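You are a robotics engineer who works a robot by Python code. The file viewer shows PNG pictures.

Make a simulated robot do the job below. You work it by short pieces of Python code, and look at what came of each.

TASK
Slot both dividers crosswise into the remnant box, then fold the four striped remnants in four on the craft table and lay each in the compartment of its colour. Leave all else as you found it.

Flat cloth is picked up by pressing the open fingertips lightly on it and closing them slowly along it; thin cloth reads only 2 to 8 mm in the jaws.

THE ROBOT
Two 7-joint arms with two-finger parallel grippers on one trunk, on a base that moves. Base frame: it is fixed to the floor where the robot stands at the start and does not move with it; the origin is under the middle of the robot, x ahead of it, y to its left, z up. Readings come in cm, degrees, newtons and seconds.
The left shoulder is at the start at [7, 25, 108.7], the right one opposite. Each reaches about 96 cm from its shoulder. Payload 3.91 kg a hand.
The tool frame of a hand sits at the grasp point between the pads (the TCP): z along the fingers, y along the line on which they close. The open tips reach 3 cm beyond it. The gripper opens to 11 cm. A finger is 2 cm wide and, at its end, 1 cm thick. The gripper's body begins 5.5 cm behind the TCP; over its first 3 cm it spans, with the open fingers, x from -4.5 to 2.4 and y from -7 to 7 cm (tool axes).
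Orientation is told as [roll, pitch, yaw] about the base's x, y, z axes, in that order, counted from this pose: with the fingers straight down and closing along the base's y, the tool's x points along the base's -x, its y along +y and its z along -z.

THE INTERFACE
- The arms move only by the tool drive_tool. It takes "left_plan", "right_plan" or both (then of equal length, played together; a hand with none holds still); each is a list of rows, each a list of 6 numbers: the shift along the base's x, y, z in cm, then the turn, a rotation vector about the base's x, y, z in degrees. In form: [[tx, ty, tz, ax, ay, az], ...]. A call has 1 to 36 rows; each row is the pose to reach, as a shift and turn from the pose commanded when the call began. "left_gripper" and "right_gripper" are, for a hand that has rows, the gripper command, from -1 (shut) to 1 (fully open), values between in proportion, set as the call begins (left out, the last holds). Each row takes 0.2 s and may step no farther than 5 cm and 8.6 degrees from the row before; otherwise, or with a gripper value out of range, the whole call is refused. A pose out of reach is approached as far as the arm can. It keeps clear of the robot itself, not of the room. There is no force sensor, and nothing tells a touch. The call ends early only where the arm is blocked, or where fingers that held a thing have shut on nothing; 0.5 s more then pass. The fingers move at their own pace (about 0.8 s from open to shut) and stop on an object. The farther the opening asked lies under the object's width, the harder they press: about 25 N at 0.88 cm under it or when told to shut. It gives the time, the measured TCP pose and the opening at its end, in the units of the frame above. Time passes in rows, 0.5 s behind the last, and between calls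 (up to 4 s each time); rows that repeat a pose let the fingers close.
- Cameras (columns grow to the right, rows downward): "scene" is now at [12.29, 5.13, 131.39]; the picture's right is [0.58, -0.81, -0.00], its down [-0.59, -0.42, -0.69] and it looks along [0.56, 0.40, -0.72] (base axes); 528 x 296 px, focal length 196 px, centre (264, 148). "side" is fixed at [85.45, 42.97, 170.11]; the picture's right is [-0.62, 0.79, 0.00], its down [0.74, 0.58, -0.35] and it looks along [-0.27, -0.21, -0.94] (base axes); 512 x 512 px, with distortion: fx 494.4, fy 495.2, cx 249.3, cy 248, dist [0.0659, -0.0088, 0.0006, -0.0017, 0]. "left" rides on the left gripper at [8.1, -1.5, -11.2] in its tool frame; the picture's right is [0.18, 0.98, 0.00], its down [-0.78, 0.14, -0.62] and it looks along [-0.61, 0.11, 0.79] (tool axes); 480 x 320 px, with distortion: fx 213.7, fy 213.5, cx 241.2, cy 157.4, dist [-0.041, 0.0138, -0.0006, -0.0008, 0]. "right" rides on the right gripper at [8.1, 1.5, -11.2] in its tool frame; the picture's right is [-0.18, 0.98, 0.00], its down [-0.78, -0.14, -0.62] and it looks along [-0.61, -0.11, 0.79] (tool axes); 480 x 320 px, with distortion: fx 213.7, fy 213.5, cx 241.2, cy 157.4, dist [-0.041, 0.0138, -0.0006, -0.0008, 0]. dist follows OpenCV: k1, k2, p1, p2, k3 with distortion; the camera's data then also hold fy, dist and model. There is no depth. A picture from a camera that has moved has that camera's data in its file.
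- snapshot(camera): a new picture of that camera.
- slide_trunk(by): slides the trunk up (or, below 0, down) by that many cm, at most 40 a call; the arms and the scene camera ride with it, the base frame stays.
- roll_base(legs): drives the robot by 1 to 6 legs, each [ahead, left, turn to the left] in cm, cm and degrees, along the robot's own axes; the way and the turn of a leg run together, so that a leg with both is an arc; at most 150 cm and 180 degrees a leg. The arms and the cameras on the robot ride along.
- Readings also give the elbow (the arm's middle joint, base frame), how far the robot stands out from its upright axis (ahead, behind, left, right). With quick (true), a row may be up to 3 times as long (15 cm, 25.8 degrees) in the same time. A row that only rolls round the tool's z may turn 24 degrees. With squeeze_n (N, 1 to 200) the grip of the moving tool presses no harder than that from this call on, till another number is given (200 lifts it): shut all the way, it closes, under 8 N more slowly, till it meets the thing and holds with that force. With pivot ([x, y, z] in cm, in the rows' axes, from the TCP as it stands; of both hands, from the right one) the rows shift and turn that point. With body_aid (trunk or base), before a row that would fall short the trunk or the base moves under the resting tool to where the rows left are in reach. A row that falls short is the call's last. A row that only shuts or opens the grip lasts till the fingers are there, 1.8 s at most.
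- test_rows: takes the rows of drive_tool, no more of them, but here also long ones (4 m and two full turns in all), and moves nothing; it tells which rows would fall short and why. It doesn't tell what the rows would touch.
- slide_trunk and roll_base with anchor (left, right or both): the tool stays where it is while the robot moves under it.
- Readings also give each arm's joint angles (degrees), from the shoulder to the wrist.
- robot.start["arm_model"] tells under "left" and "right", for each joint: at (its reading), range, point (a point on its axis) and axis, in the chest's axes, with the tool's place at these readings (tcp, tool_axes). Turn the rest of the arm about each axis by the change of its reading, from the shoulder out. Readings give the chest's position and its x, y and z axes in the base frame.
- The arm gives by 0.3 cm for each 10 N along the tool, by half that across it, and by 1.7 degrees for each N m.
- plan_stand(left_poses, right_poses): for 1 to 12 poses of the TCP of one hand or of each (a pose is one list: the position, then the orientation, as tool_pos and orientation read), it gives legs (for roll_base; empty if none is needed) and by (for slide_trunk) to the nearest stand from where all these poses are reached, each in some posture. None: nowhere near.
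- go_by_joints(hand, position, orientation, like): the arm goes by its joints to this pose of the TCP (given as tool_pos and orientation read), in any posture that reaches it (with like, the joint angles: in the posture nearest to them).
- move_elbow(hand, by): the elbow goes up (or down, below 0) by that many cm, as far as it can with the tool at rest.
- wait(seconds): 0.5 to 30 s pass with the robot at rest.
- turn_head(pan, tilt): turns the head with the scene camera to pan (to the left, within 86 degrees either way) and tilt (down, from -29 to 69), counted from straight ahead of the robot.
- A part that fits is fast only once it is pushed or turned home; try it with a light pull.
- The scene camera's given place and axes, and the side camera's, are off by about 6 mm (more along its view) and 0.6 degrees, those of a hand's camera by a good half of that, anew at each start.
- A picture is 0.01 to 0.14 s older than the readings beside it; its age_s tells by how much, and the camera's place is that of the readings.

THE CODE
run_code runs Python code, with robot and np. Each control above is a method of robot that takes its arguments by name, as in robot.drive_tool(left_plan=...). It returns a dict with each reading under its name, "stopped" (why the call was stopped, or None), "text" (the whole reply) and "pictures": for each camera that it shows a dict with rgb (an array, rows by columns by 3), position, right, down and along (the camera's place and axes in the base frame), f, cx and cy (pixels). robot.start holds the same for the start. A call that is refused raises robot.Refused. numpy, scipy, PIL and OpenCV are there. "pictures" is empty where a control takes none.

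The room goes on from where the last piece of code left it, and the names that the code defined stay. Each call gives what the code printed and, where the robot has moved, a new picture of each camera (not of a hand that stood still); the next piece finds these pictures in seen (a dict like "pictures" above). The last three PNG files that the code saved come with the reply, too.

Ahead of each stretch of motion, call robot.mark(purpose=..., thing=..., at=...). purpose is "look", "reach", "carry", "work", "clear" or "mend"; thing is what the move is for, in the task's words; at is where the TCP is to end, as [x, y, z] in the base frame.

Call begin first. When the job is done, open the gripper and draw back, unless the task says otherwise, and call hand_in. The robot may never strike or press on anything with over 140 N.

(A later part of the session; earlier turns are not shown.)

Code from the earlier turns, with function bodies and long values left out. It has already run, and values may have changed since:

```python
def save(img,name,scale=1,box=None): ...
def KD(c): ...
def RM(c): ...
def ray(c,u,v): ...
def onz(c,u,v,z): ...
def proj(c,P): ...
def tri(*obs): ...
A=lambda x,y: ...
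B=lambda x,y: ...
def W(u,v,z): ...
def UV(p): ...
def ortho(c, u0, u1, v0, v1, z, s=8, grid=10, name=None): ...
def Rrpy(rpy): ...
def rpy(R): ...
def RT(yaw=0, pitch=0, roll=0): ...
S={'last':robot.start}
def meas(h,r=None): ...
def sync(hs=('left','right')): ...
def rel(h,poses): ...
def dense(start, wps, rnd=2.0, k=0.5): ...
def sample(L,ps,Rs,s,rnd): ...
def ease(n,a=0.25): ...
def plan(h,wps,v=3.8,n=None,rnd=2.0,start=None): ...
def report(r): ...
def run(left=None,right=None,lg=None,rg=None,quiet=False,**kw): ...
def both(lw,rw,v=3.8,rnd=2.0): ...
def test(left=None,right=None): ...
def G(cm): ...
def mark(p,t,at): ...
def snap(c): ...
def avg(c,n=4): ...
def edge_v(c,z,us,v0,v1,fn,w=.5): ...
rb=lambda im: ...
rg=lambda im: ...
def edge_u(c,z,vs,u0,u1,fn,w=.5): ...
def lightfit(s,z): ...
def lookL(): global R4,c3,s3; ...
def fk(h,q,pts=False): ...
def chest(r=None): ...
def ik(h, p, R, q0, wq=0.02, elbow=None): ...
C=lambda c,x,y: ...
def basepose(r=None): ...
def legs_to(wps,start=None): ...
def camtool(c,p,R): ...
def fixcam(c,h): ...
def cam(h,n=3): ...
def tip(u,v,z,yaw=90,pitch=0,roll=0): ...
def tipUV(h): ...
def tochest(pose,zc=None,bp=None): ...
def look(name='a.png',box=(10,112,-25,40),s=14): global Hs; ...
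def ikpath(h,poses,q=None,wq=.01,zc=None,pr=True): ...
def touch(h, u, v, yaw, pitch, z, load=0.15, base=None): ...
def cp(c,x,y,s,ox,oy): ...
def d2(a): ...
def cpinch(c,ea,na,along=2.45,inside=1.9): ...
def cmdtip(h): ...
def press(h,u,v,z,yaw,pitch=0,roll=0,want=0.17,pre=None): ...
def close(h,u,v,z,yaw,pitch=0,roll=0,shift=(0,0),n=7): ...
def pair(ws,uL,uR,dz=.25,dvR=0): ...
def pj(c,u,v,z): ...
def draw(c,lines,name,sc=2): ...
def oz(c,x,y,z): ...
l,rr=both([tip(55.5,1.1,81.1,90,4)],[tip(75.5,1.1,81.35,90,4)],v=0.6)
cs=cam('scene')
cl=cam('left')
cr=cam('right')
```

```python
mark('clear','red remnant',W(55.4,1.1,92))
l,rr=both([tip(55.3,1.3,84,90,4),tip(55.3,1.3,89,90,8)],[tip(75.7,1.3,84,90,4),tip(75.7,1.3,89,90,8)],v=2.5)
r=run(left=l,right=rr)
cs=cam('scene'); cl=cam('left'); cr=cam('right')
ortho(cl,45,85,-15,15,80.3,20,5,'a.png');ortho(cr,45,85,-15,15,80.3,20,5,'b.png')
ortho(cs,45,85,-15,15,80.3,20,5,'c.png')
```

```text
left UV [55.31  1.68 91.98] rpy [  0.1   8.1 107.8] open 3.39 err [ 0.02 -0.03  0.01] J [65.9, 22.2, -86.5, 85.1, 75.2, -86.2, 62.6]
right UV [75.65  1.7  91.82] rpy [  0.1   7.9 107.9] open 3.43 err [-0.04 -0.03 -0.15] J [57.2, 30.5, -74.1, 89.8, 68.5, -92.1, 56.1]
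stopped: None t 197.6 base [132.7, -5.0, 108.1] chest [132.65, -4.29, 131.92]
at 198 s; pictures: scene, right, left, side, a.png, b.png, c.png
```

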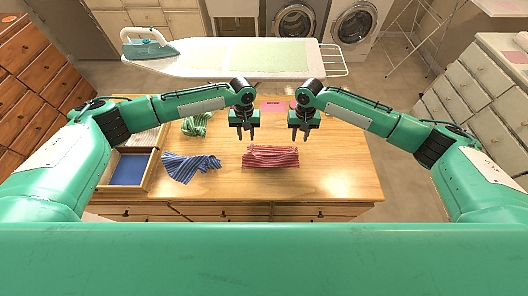

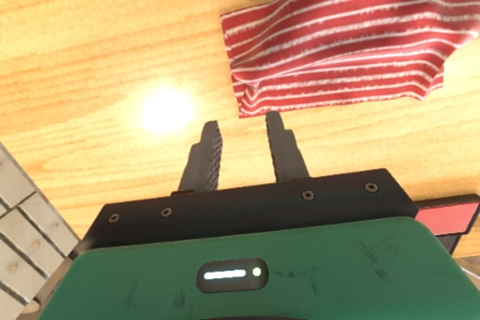

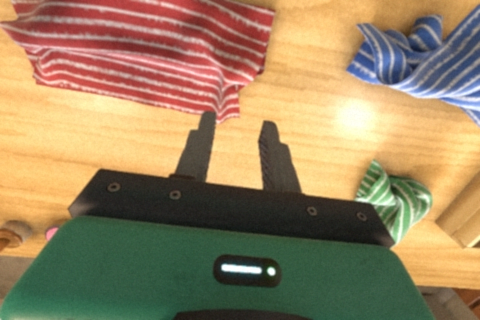

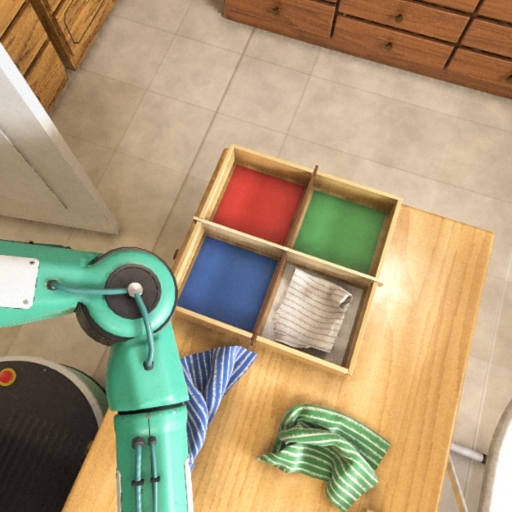

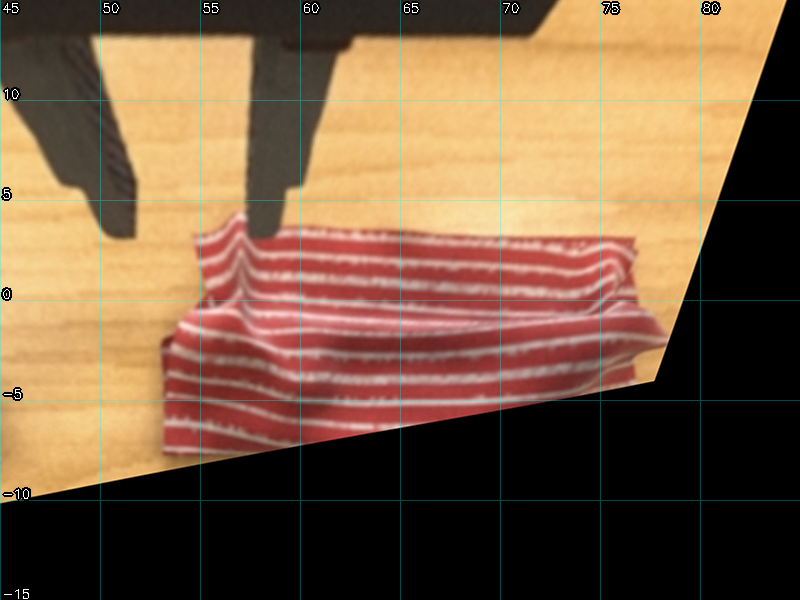

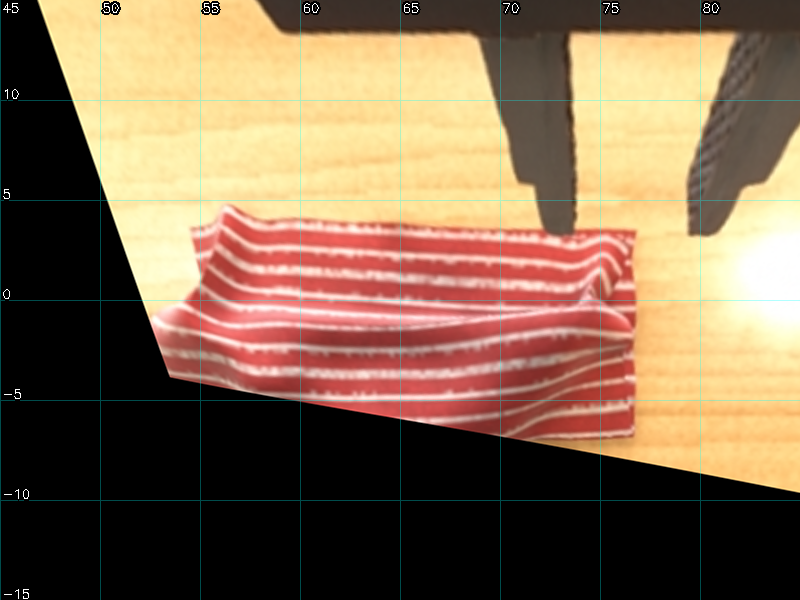

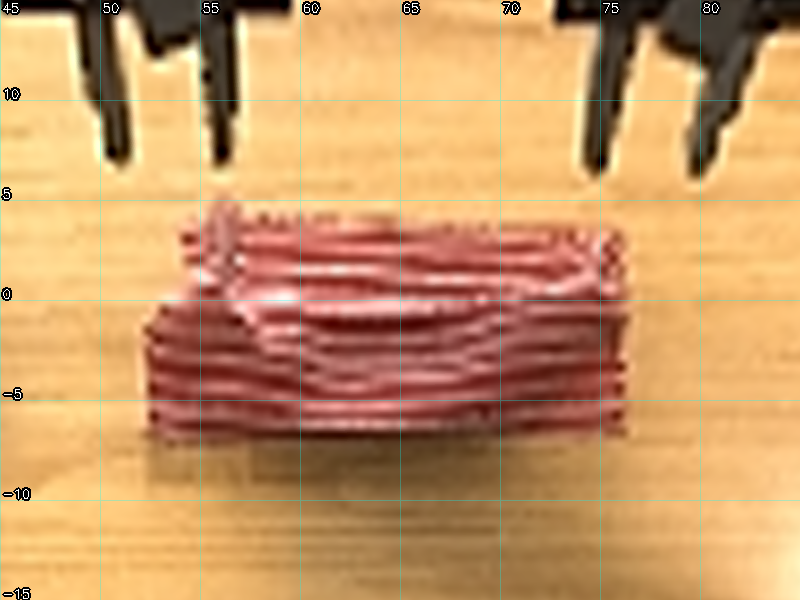

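```python
mark('reach','red remnant',W(75.2,-1.8,88))
l,rr=both([tip(62,0,90,90,4),tip(75.2,-1.8,85,90,0,2)],[tip(84,0,92,90,4),tip(97,-3,95,90,0)],v=3.8)
t=test(left=l,right=rr); print(t['text'][:200])
if 'every row' in t['text']:
    r=run(left=l,right=rr,lg=G(3.8))
    cs=cam('scene'); cl=cam('left')
    ortho(cl,55,85,-12,8,80.2,28,2,'a.png');save(cl['rgb'],'b.png',2)
```

```text
every row is in reach
every row is in reach
left UV [75.28 -1.75 87.98] rpy [  2.   -0.  107.9] open 3.78 err [-0.04  0.04 -0.02] J [62.7, -3.3, -91.2, 69.8, 63.3, -83.1, 75.3]
right UV [97.02 -3.   97.85] rpy [ -0.1   0.2 108. ] open 3.43 err [ 0.02  0.   -0.15] J [54.3, 61.7, -68.0, 108.3, 71.3, -85.8, 44.2]
stopped: None t 200.3 base [132.7, -4.99, 108.1] chest [132.88, -4.26, 131.97]
at 200 s; pictures: scene, right, left, side, a.png, b.png
```

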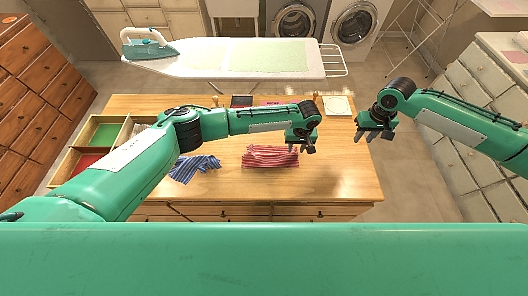

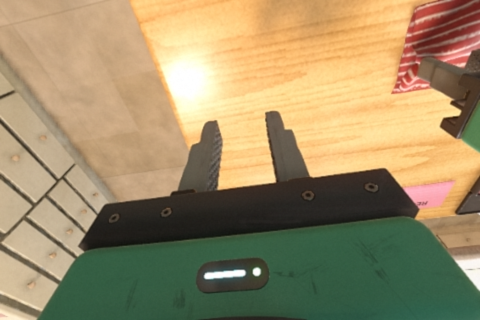

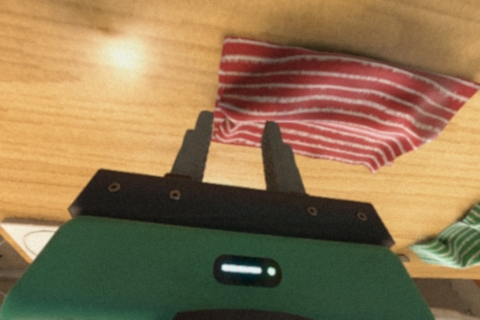

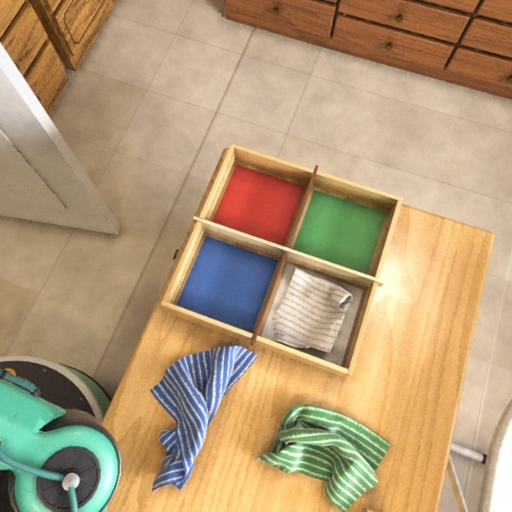

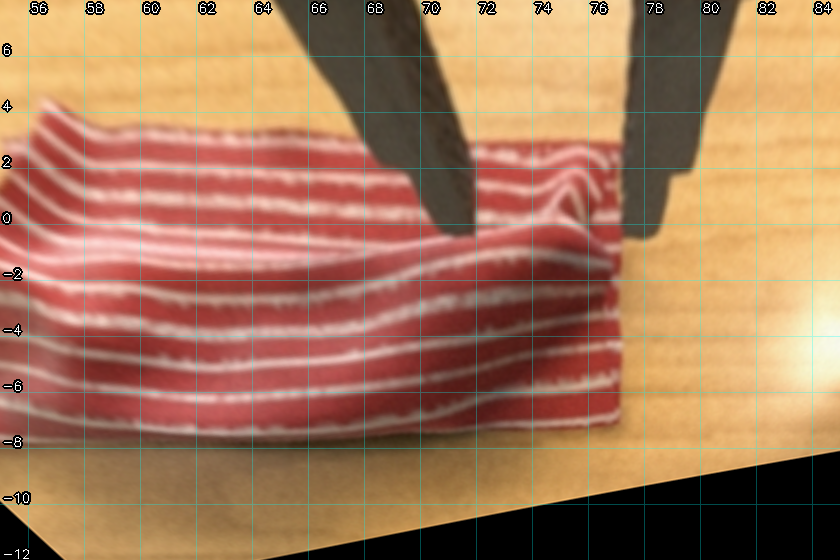

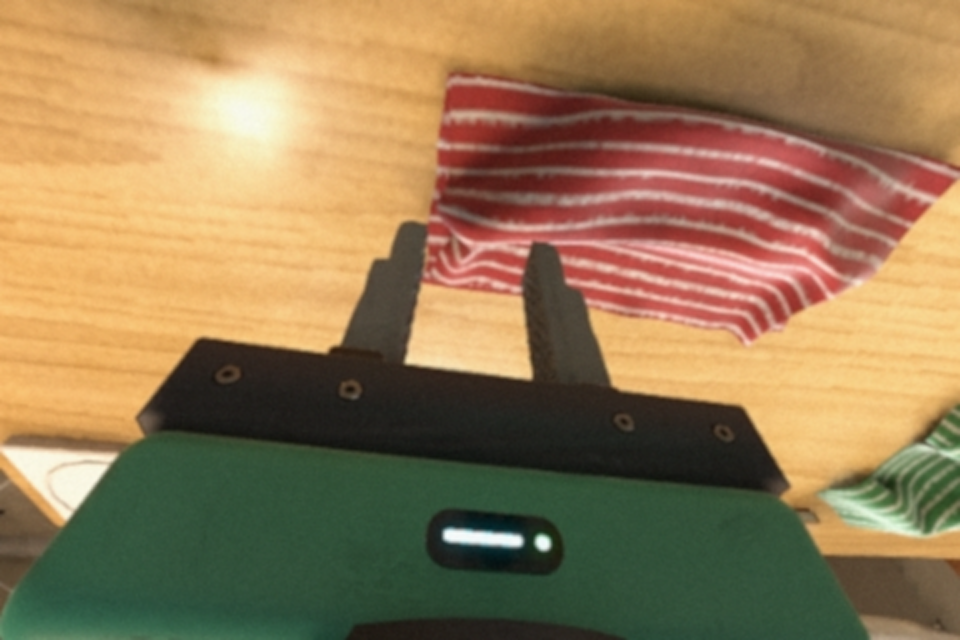

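```python
mark('reach','red remnant',W(75.8,-2.3,82.9))
r=run(left=plan('left',[tip(75.8,-2.1,82,90,0,2),tip(75.8,-2.3,80.6,90,0,2)],v=2.2)+plan('left',[tip(75.8,-2.3,79.9,90,0,2)],start=tip(75.8,-2.3,80.6,90,0,2),n=2))
print(tipUV('left'))
cl0=cam('left'); save(cl0['rgb'],'a.png',3,(120,20,400,200))
```

```text
left UV [75.89 -2.26 83.14] rpy [  1.9  -0.1 107.9] open 3.76 err [-0.02  0.04  0.24] J [59.5, -5.4, -93.7, 64.1, 61.6, -78.5, 73.7]
right UV [96.98 -3.01 97.87] rpy [ -0.1   0.2 108. ] open 3.43 err [-0.01 -0.02 -0.13] J [54.4, 61.7, -67.9, 108.3, 71.4, -85.9, 44.2]
stopped: None t 201.7 base [132.7, -4.99, 108.1] chest [132.88, -4.32, 131.87]
[75.79 -2.25 80.14]
at 202 s; pictures: scene, left, side, a.png
```

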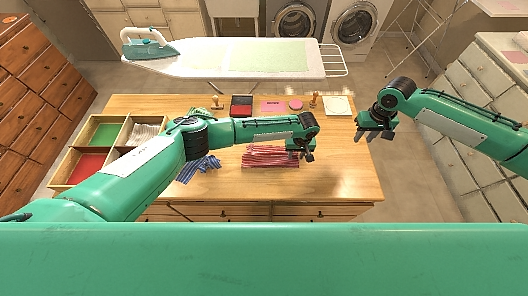

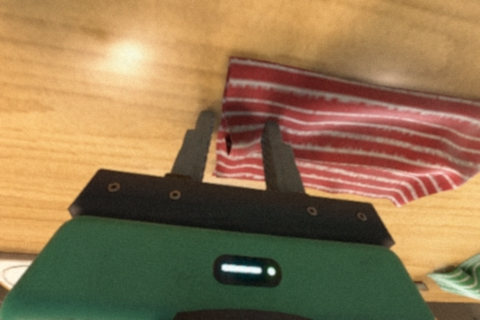

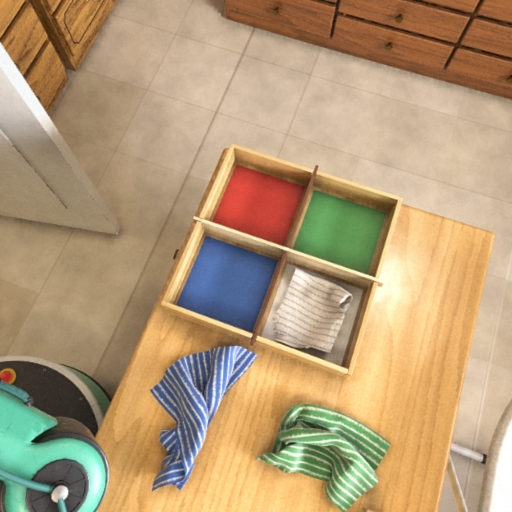

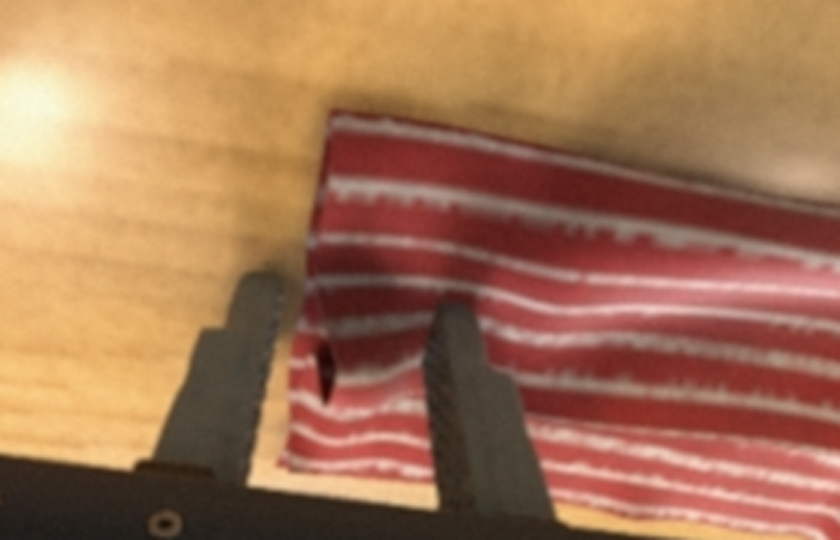

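```python
ortho(cl0,55,85,-12,8,80.2,28,2,'a.png')
cs=cam('scene'); ortho(cs,50,85,-12,8,80.2,24,5,'b.png')
cr=cam('right'); save(cr['rgb'],'c.png',5,(340,0,480,120))
```

```text
at 202 s; pictures: a.png, b.png, c.png
```

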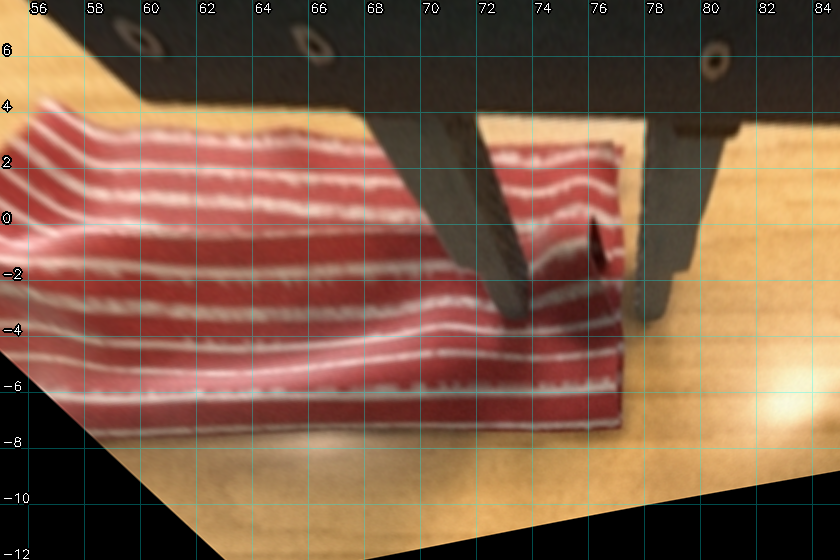

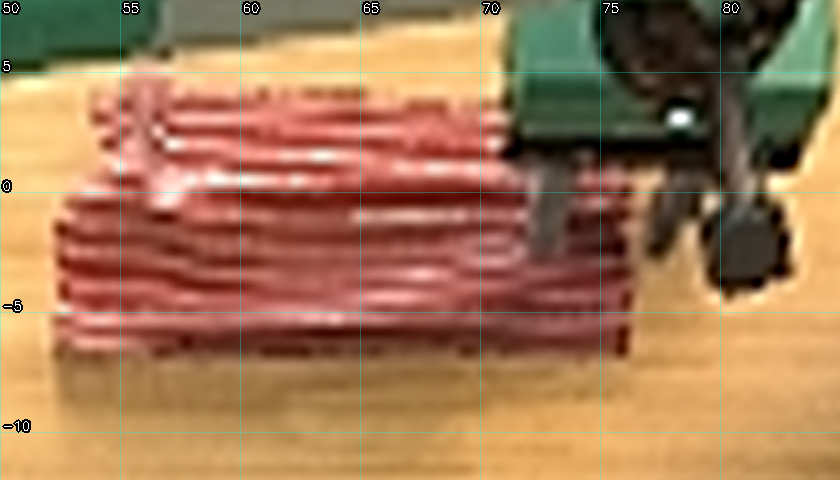

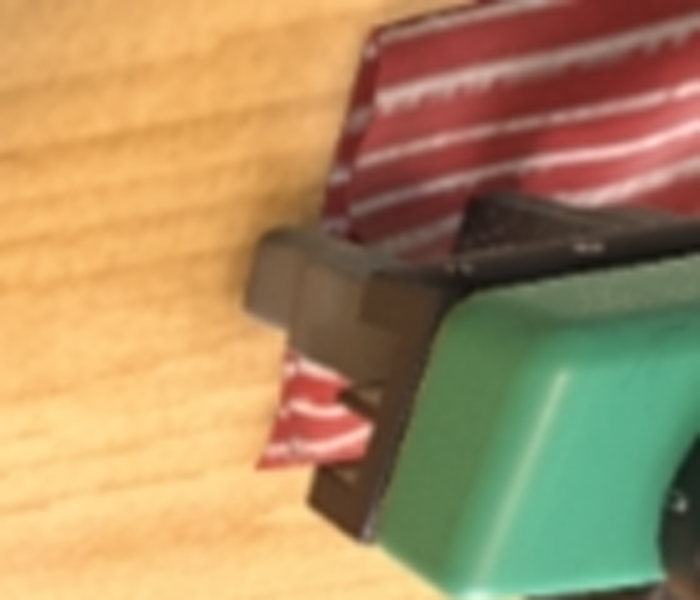

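```python
mark('work','red remnant',W(74.2,-2.3,82.9))
close('left',75.8,-2.3,79.9,90,0,2,shift=(-1.6,0))
print(tipUV('left'))
cl=cam('left'); save(cl['rgb'],'a.png',3,(120,20,400,200))
```

```text
left opening 1.23 0.37
[74.29 -2.28 80.18]
at 204 s; pictures: scene, left, side, a.png
```

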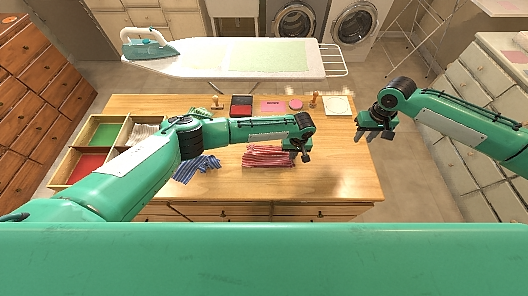

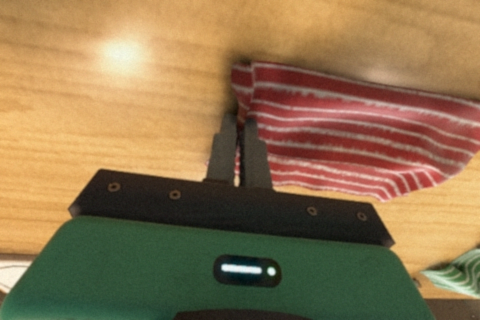

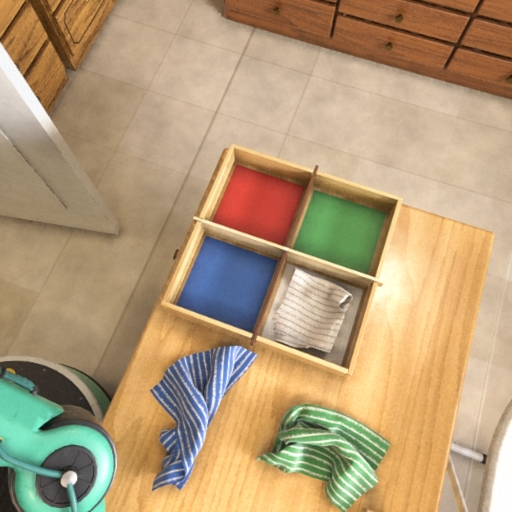

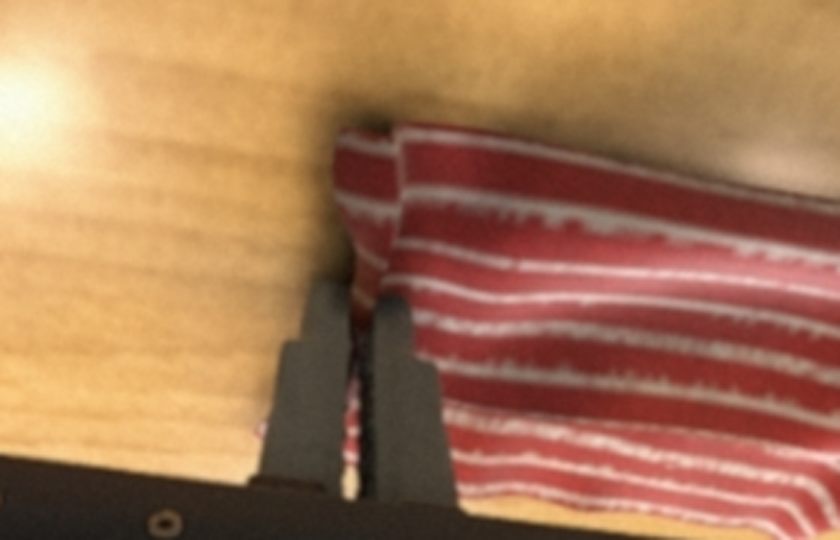

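```python
mark('work','red remnant',W(55.5,-2.3,86))
r=run(left=plan('left',[tip(73.6,-2.3,83,90,0,0),tip(70.5,-2.3,87,90,0,-10),tip(65.8,-2.3,88.6,90,0,-20),tip(61,-2.3,87.2,90,0,-30),tip(58.3,-2.3,84.8,90,0,-36)],v=2.3))
print(tipUV('left'))
cl=cam('left'); cs=cam('scene')
ortho(cl,46,76,-12,8,80.2,28,2,'a.png'); ortho(cs,46,80,-12,8,80.2,24,5,'b.png'); save(cl['rgb'],'c.png',2)
```

```text
left UV [56.49 -2.23 87.34] rpy [-35.8   0.1 107.7] open 0.33 err [-0.06  0.06  0.11] J [49.0, 35.3, -77.8, 94.7, 79.1, -51.2, 48.4]
right UV [96.98 -3.   97.86] rpy [ -0.2   0.2 108. ] open 3.43 err [-0.02 -0.01 -0.14] J [54.3, 61.8, -67.9, 108.1, 71.4, -85.7, 44.0]
stopped: None t 207.5 base [132.7, -4.99, 108.1] chest [132.76, -4.35, 131.97]
[58.25 -2.23 84.91]
at 207 s; pictures: scene, left, side, a.png, b.png, c.png
```

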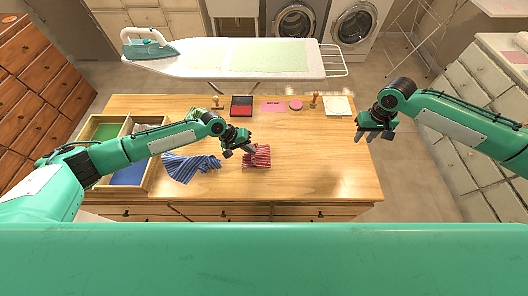

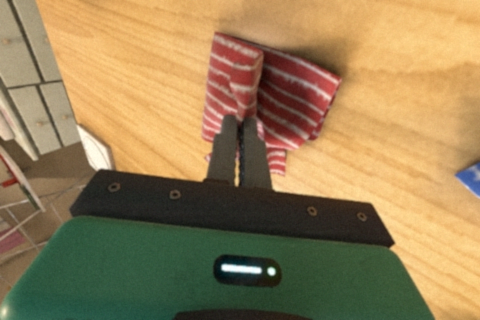

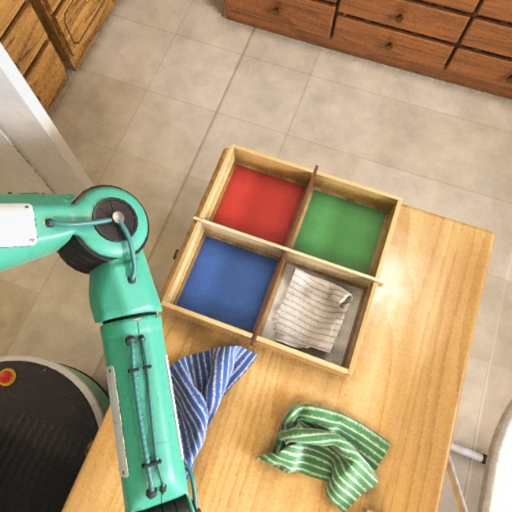

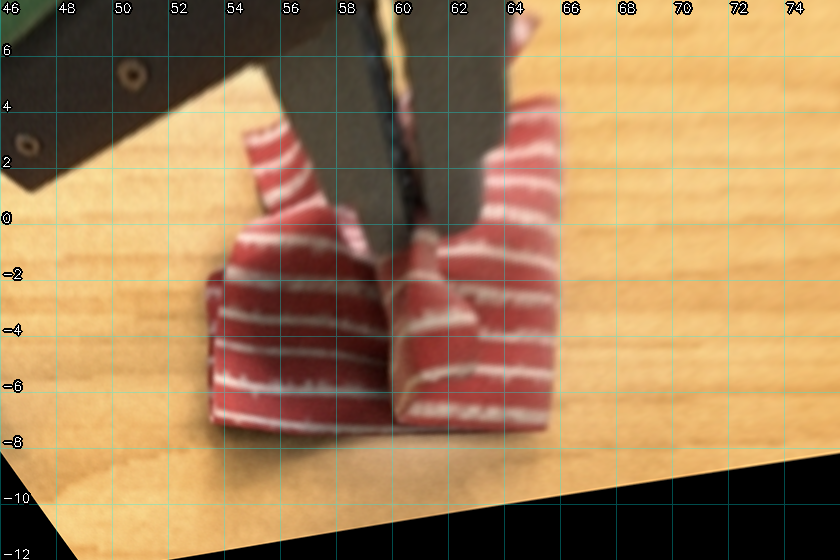

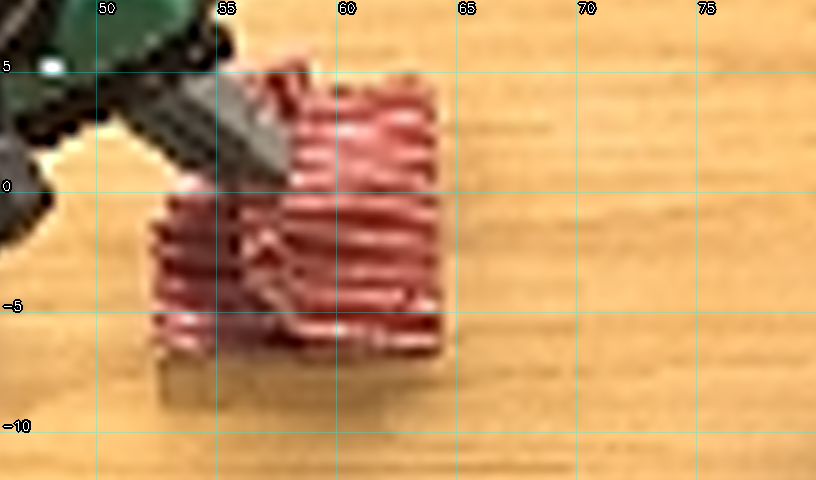

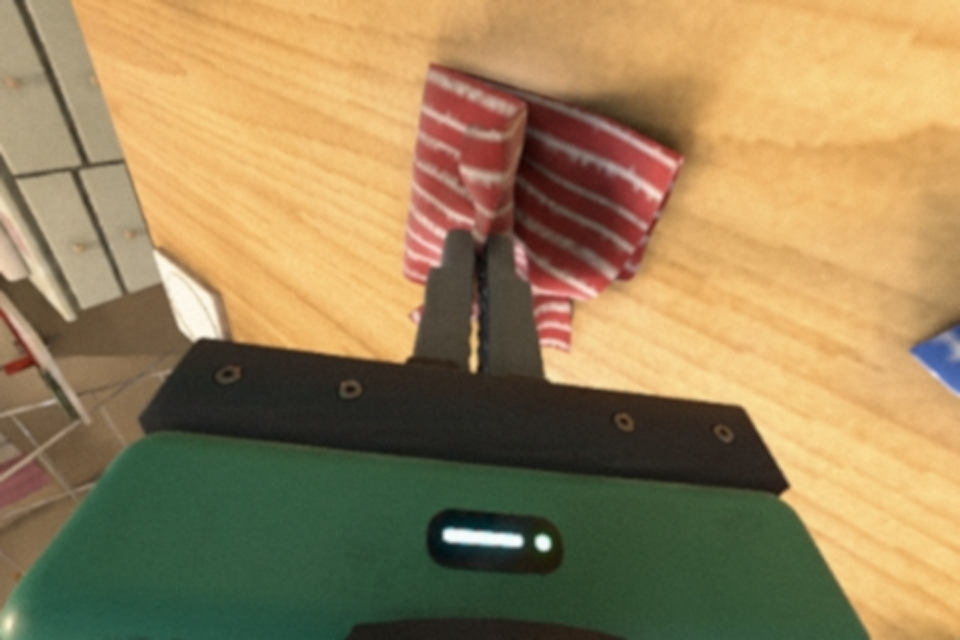

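```python
mark('work','red remnant',W(54.5,-2.3,85))
r=run(left=plan('left',[tip(56.5,-2.3,82.9,90,0,-42)],v=1.2),quiet=True)
mark('clear','red remnant',W(50,-2.3,90))
r=run(left=plan('left',[tip(56.2,-2.3,83.1,90,0,-42)],n=2),lg=G(2.8),quiet=True)
cl=cam('left'); save(cl['rgb'],'c.png',2)
cs=cam('scene'); ortho(cs,46,80,-12,8,80.2,24,5,'b.png')
```

```text
at 209 s; pictures: scene, left, side, c.png, b.png
```

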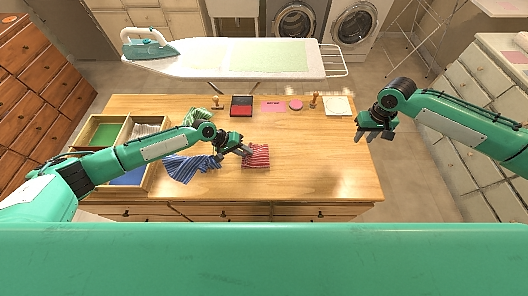

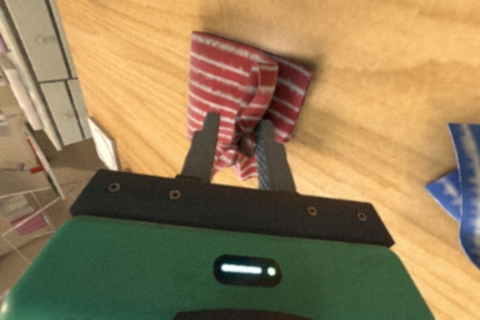

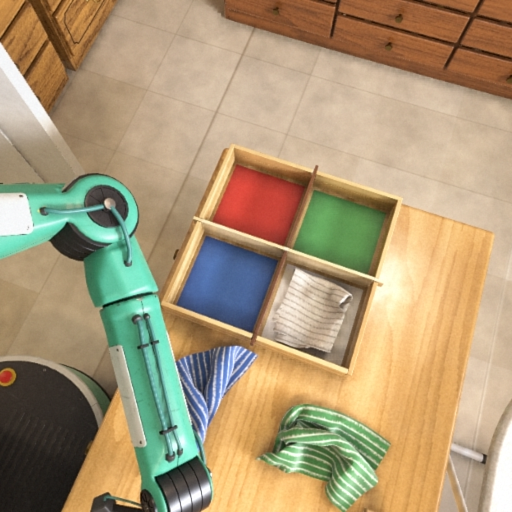

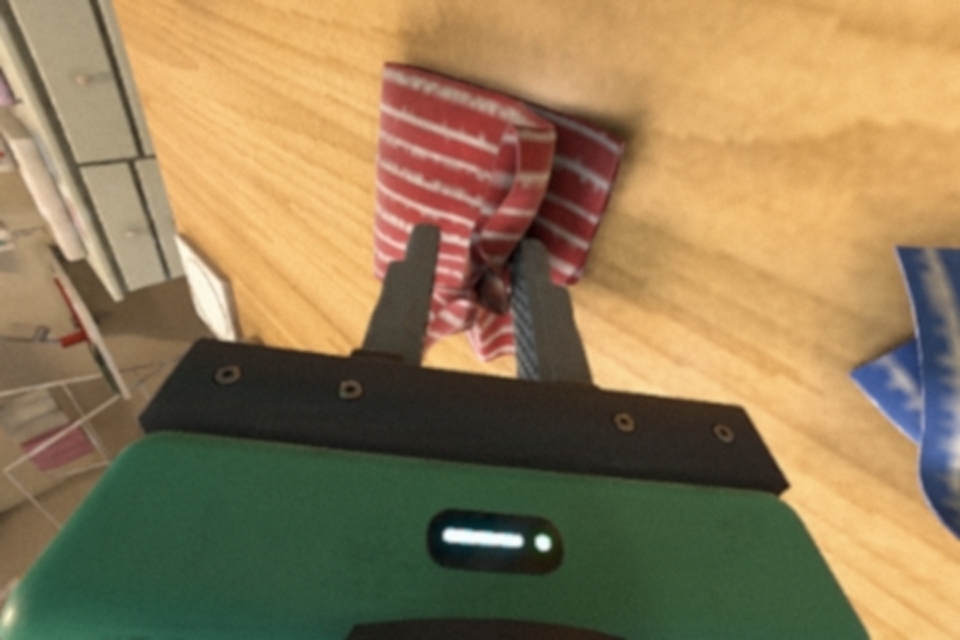

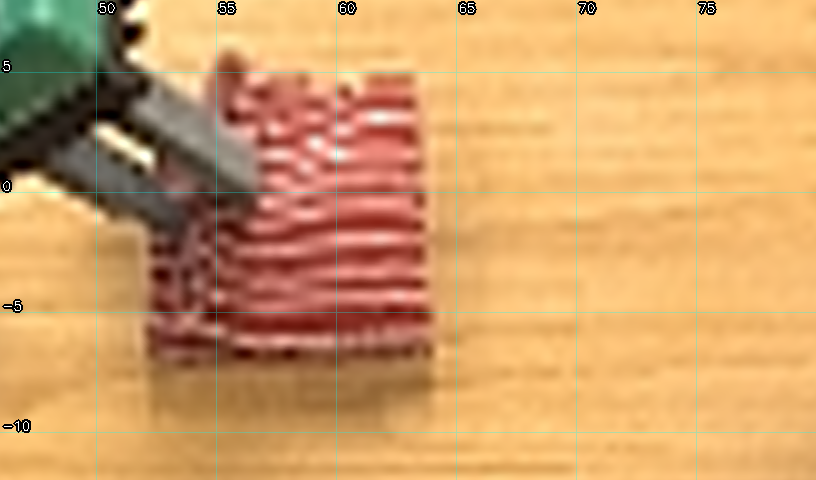

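```python
mark('clear','red remnant',W(50,-2.3,90))
r=run(left=plan('left',[tip(52.4,-2.3,83.0,90,0,-42)],v=1.0)+plan('left',[tip(51.2,-2.3,86.5,90,0,-32),tip(55,-2.3,90,90,0,-15),tip(63.3,-2.0,87.5,90,0,3)],start=tip(52.4,-2.3,83.0,90,0,-42),v=3.2))
cl=cam('left'); cs=cam('scene')
ortho(cl,46,76,-12,8,80.6,28,2,'a.png'); ortho(cs,46,80,-12,8,80.6,24,5,'b.png'); save(cl['rgb'],'c.png',2)
```

```text
left UV [63.44 -1.99 90.63] rpy [  3.   -0.2 108.1] open 2.84 err [-0.02  0.01  0.13] J [65.0, 13.6, -90.8, 88.3, 64.7, -85.6, 76.4]
right UV [96.95 -3.   97.88] rpy [ -0.2   0.2 108. ] open 3.43 err [-0.04 -0.02 -0.12] J [54.3, 61.8, -67.9, 108.3, 71.4, -85.8, 44.2]
stopped: None t 212.8 base [132.7, -5.0, 108.1] chest [132.81, -4.3, 131.89]
at 213 s; pictures: scene, left, side, a.png, b.png, c.png
```

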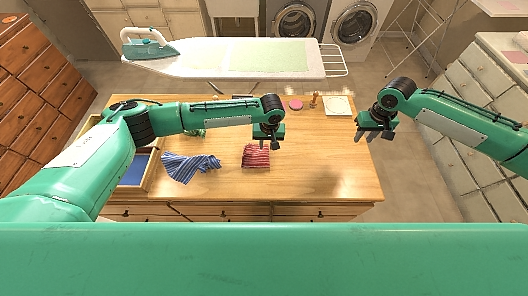

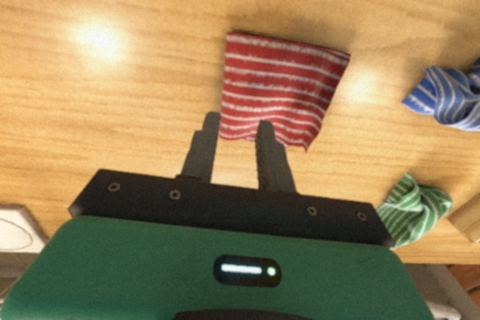

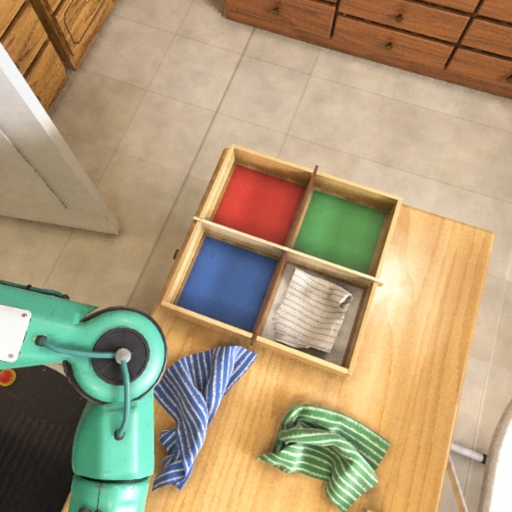

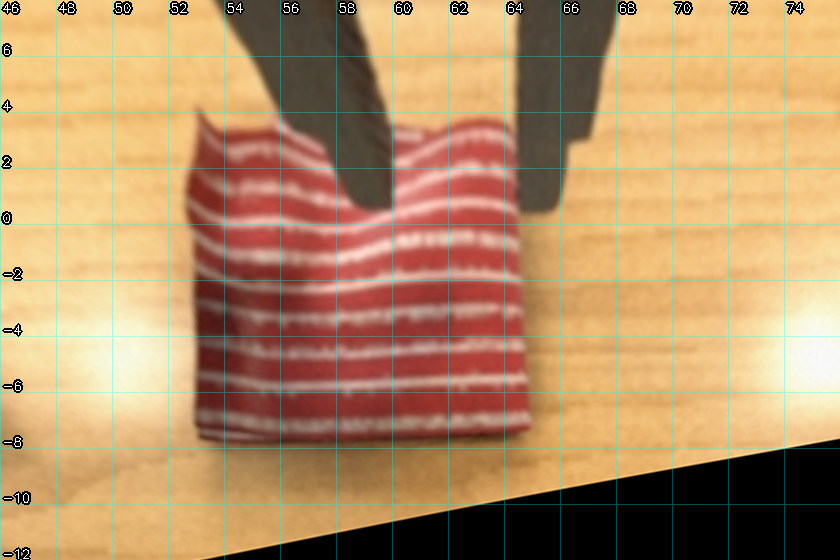

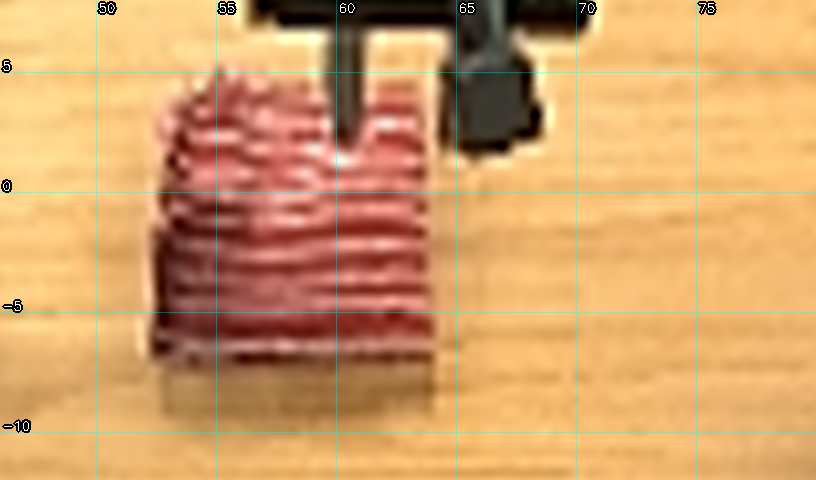

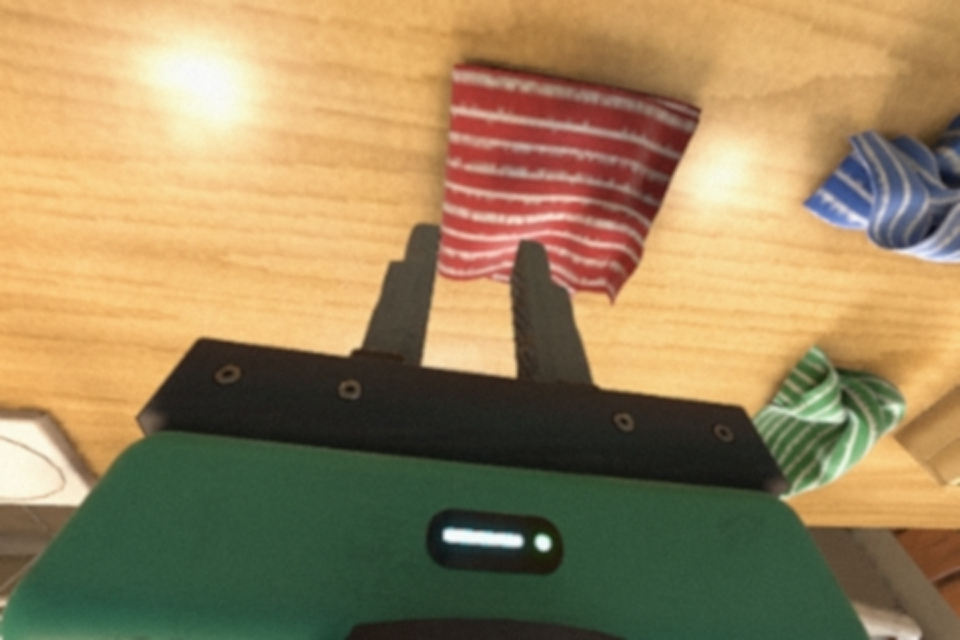

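```python
uc,vc=-7.6,-8.9
def carry_wps(uc,vc,yaw=90):
    return [tip(uc+13,vc,93.6,yaw,0,0),tip(uc+5.8,vc,91.2,yaw,0,-12),tip(uc+0.3,vc,87.5,yaw,0,-15),tip(uc-2.7,vc,84,yaw,0,-10),tip(uc-4.4,vc,82.2,yaw,0,-6)]
t=test(left=plan('left',[tip(60,-2,97)]+carry_wps(uc,vc),v=4.5)); print(t['text'][:300])
mark('reach','red remnant',W(63.5,-2,83.2))
r=run(left=plan('left',[tip(63.5,-2,81.0,92.5,0,3.5)],v=2.5)+plan('left',[tip(63.5,-2,80.15,92.5,0,3.5)],start=tip(63.5,-2,81.0,92.5,0,3.5),n=2),lg=G(4))
print(tipUV('left'))
cl=cam('left'); save(cl['rgb'],'a.png',3,(120,20,400,200))
```

```text
every row is in reach
every row is in reach
left UV [63.63 -1.98 83.2 ] rpy [  3.5   0.2 110.3] open 4.03 err [-0.05 -0.    0.06] J [59.3, 11.1, -92.7, 79.9, 60.3, -80.3, 75.2]
right UV [96.99 -3.   97.87] rpy [ -0.1   0.2 108. ] open 3.43 err [-0.   -0.01 -0.13] J [54.3, 61.8, -67.9, 108.3, 71.4, -85.8, 44.1]
stopped: None t 214.1 base [132.7, -4.99, 108.1] chest [132.84, -4.31, 131.89]
[63.45 -2.   80.21]
at 214 s; pictures: scene, left, side, a.png
```

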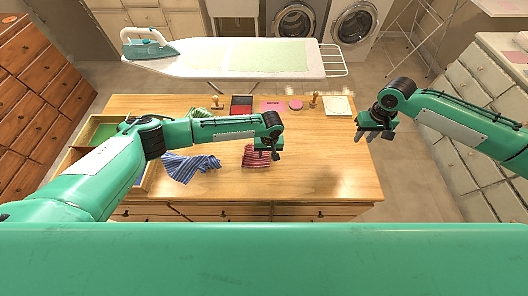

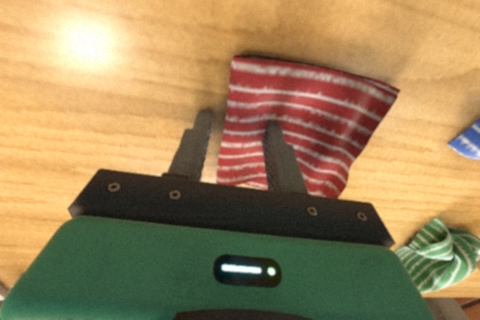

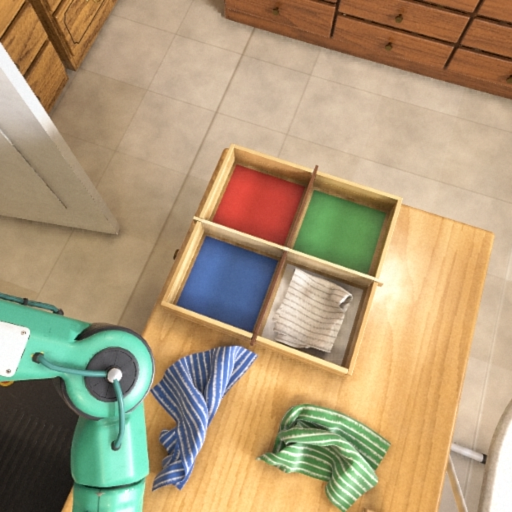

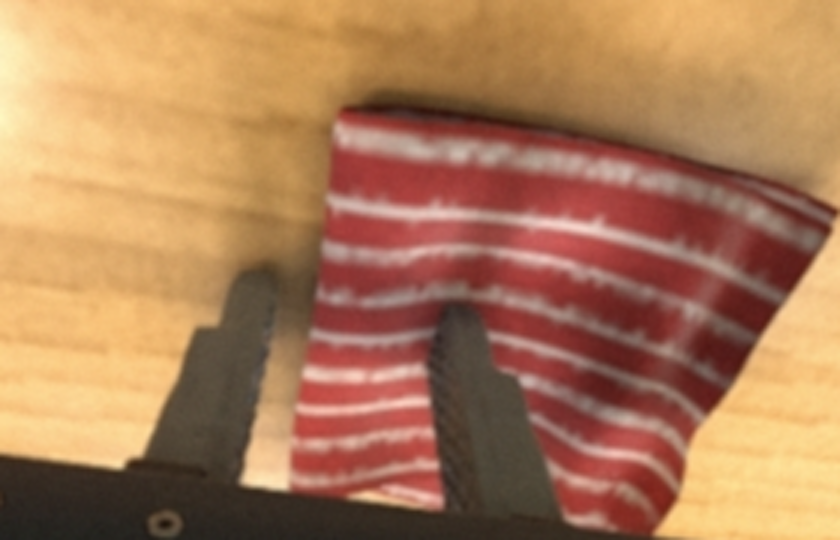

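```python
close('left',63.5,-2,80.12,92.5,0,3.5,shift=(-1.6,-0.07))
op=S['last']
mark('carry','red remnant',W(uc+13,vc,96.6))
r=run(left=plan('left',[tip(61.3,-2.1,84,92.5,0,2),tip(58,-2.5,91,91,0,0),tip(51,-4,96.5,90,0,0)],v=2.8))
cl=cam('left'); cs=cam('scene'); save(cl['rgb'],'a.png',2); save(cs['rgb'],'b.png',5,(160,80,320,190))
```

```text
left opening 1.5 1.1
left UV [50.99 -3.99 99.51] rpy [  0.1  -0.2 107.8] open 0.99 err [-0.01  0.01  0.01] J [69.0, 34.1, -84.8, 108.7, 71.0, -89.2, 73.6]
right UV [96.97 -3.   97.87] rpy [ -0.1   0.2 108. ] open 3.43 err [-0.03 -0.01 -0.13] J [54.3, 61.8, -67.9, 108.2, 71.4, -85.7, 44.1]
stopped: None t 219.7 base [132.7, -4.99, 108.1] chest [132.76, -4.34, 131.93]
at 221 s; pictures: scene, left, side, a.png, b.png
```

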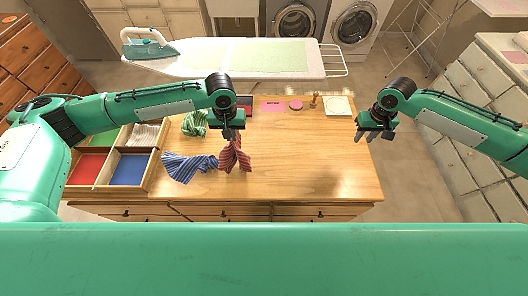

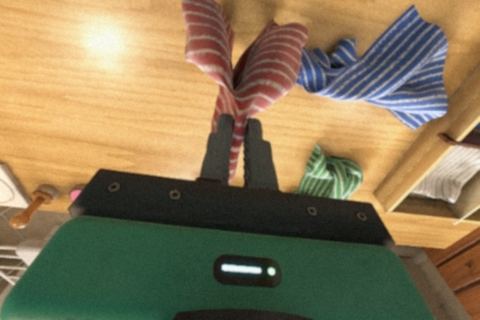

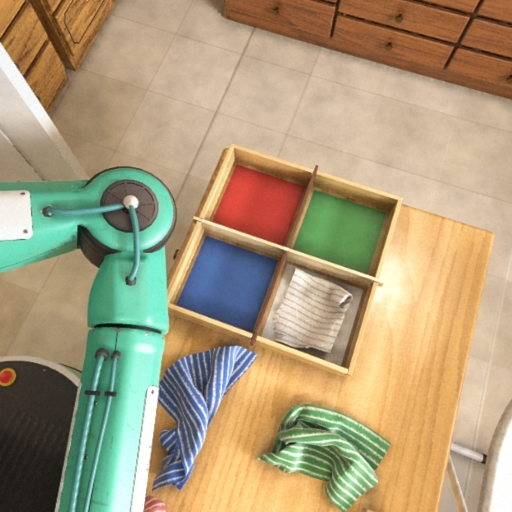

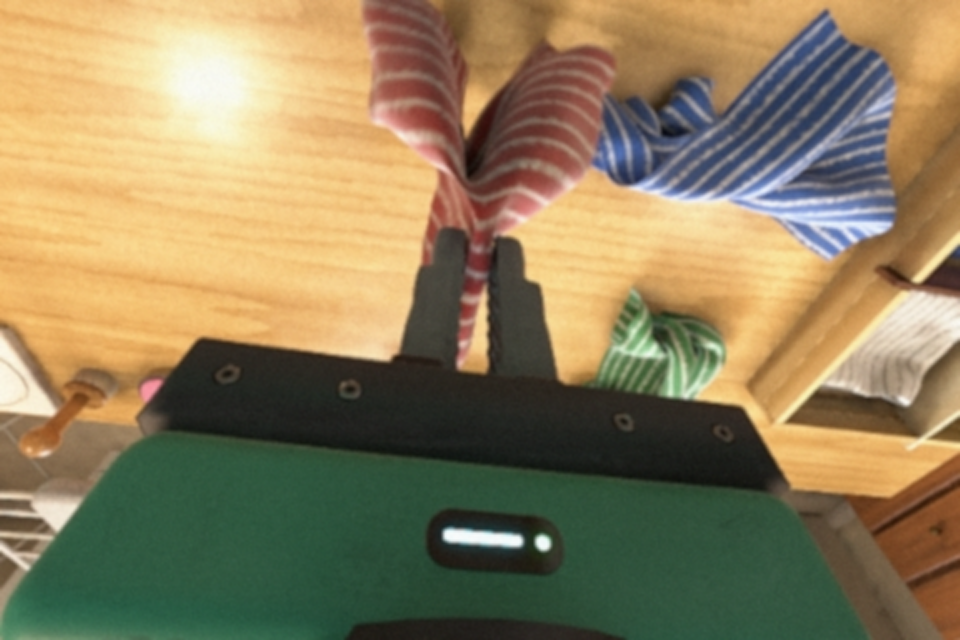

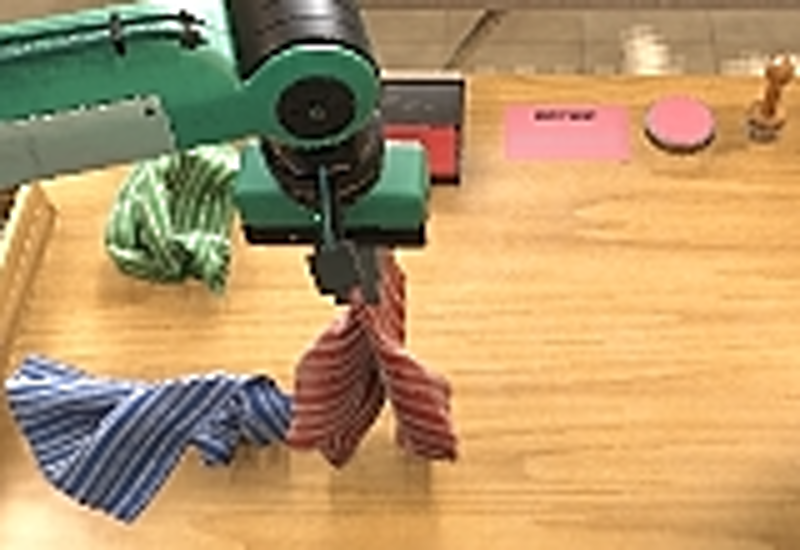

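```python
def tr(*obs):
    A_=np.zeros((3,3));b_=np.zeros(3);R=[]
    for c,x,y in obs:
        p0=oz(c,x,y,80.);p1=oz(c,x,y,90.)
        d=(p1-p0)/np.linalg.norm(p1-p0);M=np.eye(3)-np.outer(d,d);A_+=M;b_+=M@p0;R.append((M,p0))
    p=np.linalg.solve(A_,b_)
    return p.round(2),[round(float(np.linalg.norm(M@(p-p0))),2) for M,p0 in R]
cd=cam('side'); cr=cam('right')
print(tr((cl,305,26),(cs,218.6,168)), tr((cl,272.5,21),(cs,227.6,173.4)))
save(cr['rgb'],'a.png',2); save(cd['rgb'],'b.png',4,(100,400,260,512))
```

```text
(array([ 45.49, -10.92,  87.71]), [0.42, 0.42]) (array([ 47.84, -10.45,  82.16]), [0.36, 0.36])
at 221 s; pictures: a.png, b.png
```

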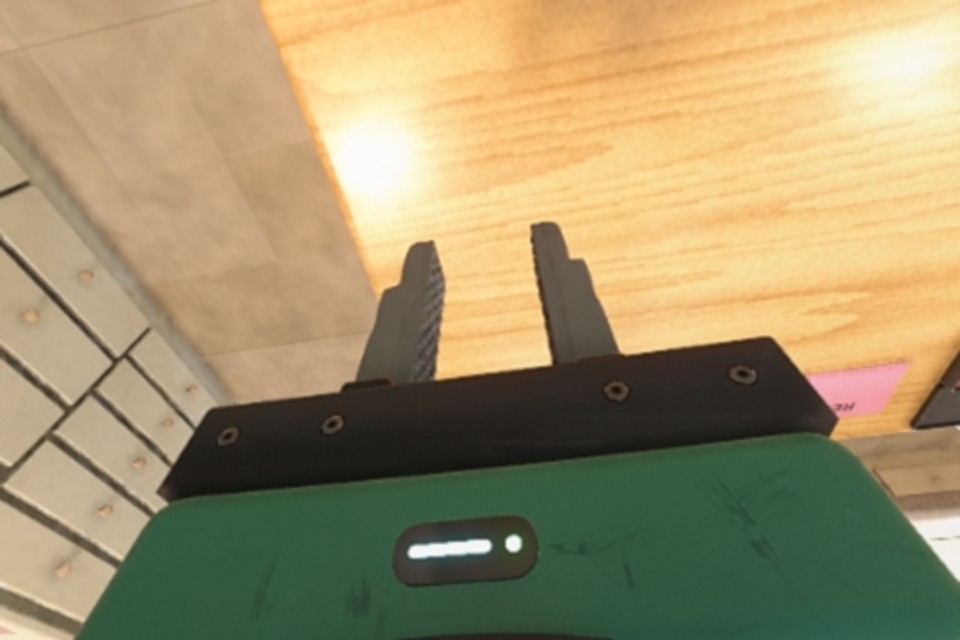

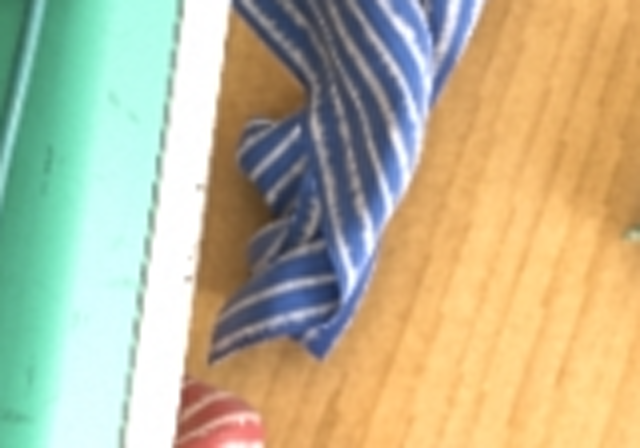

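```python
r=run(left=plan('left',[tip(40,-6,98),tip(17,-8,97.5),tip(uc+17,vc+0.5,94.5)],v=3.8))
cl=cam('left'); cs=cam('scene'); cd=cam('side')
save(cl['rgb'],'a.png',2); save(cs['rgb'],'b.png',5,(40,80,200,210)); save(cd['rgb'],'c.png',3,(120,130,400,400))
```

```text
left UV [ 9.4  -8.37 97.46] rpy [  0.    0.  107.9] open 0.99 err [-0.01  0.02 -0.04] J [61.5, 81.4, -81.4, 103.6, 80.9, -71.8, 23.1]
right UV [96.85 -2.99 97.91] rpy [ -0.2   0.2 108. ] open 3.43 err [-0.14 -0.04 -0.09] J [54.3, 61.7, -67.9, 108.0, 71.4, -85.8, 44.0]
stopped: None t 224.5 base [132.7, -4.99, 108.1] chest [132.63, -4.47, 131.93]
at 225 s; pictures: scene, left, side, a.png, b.png, c.png
```

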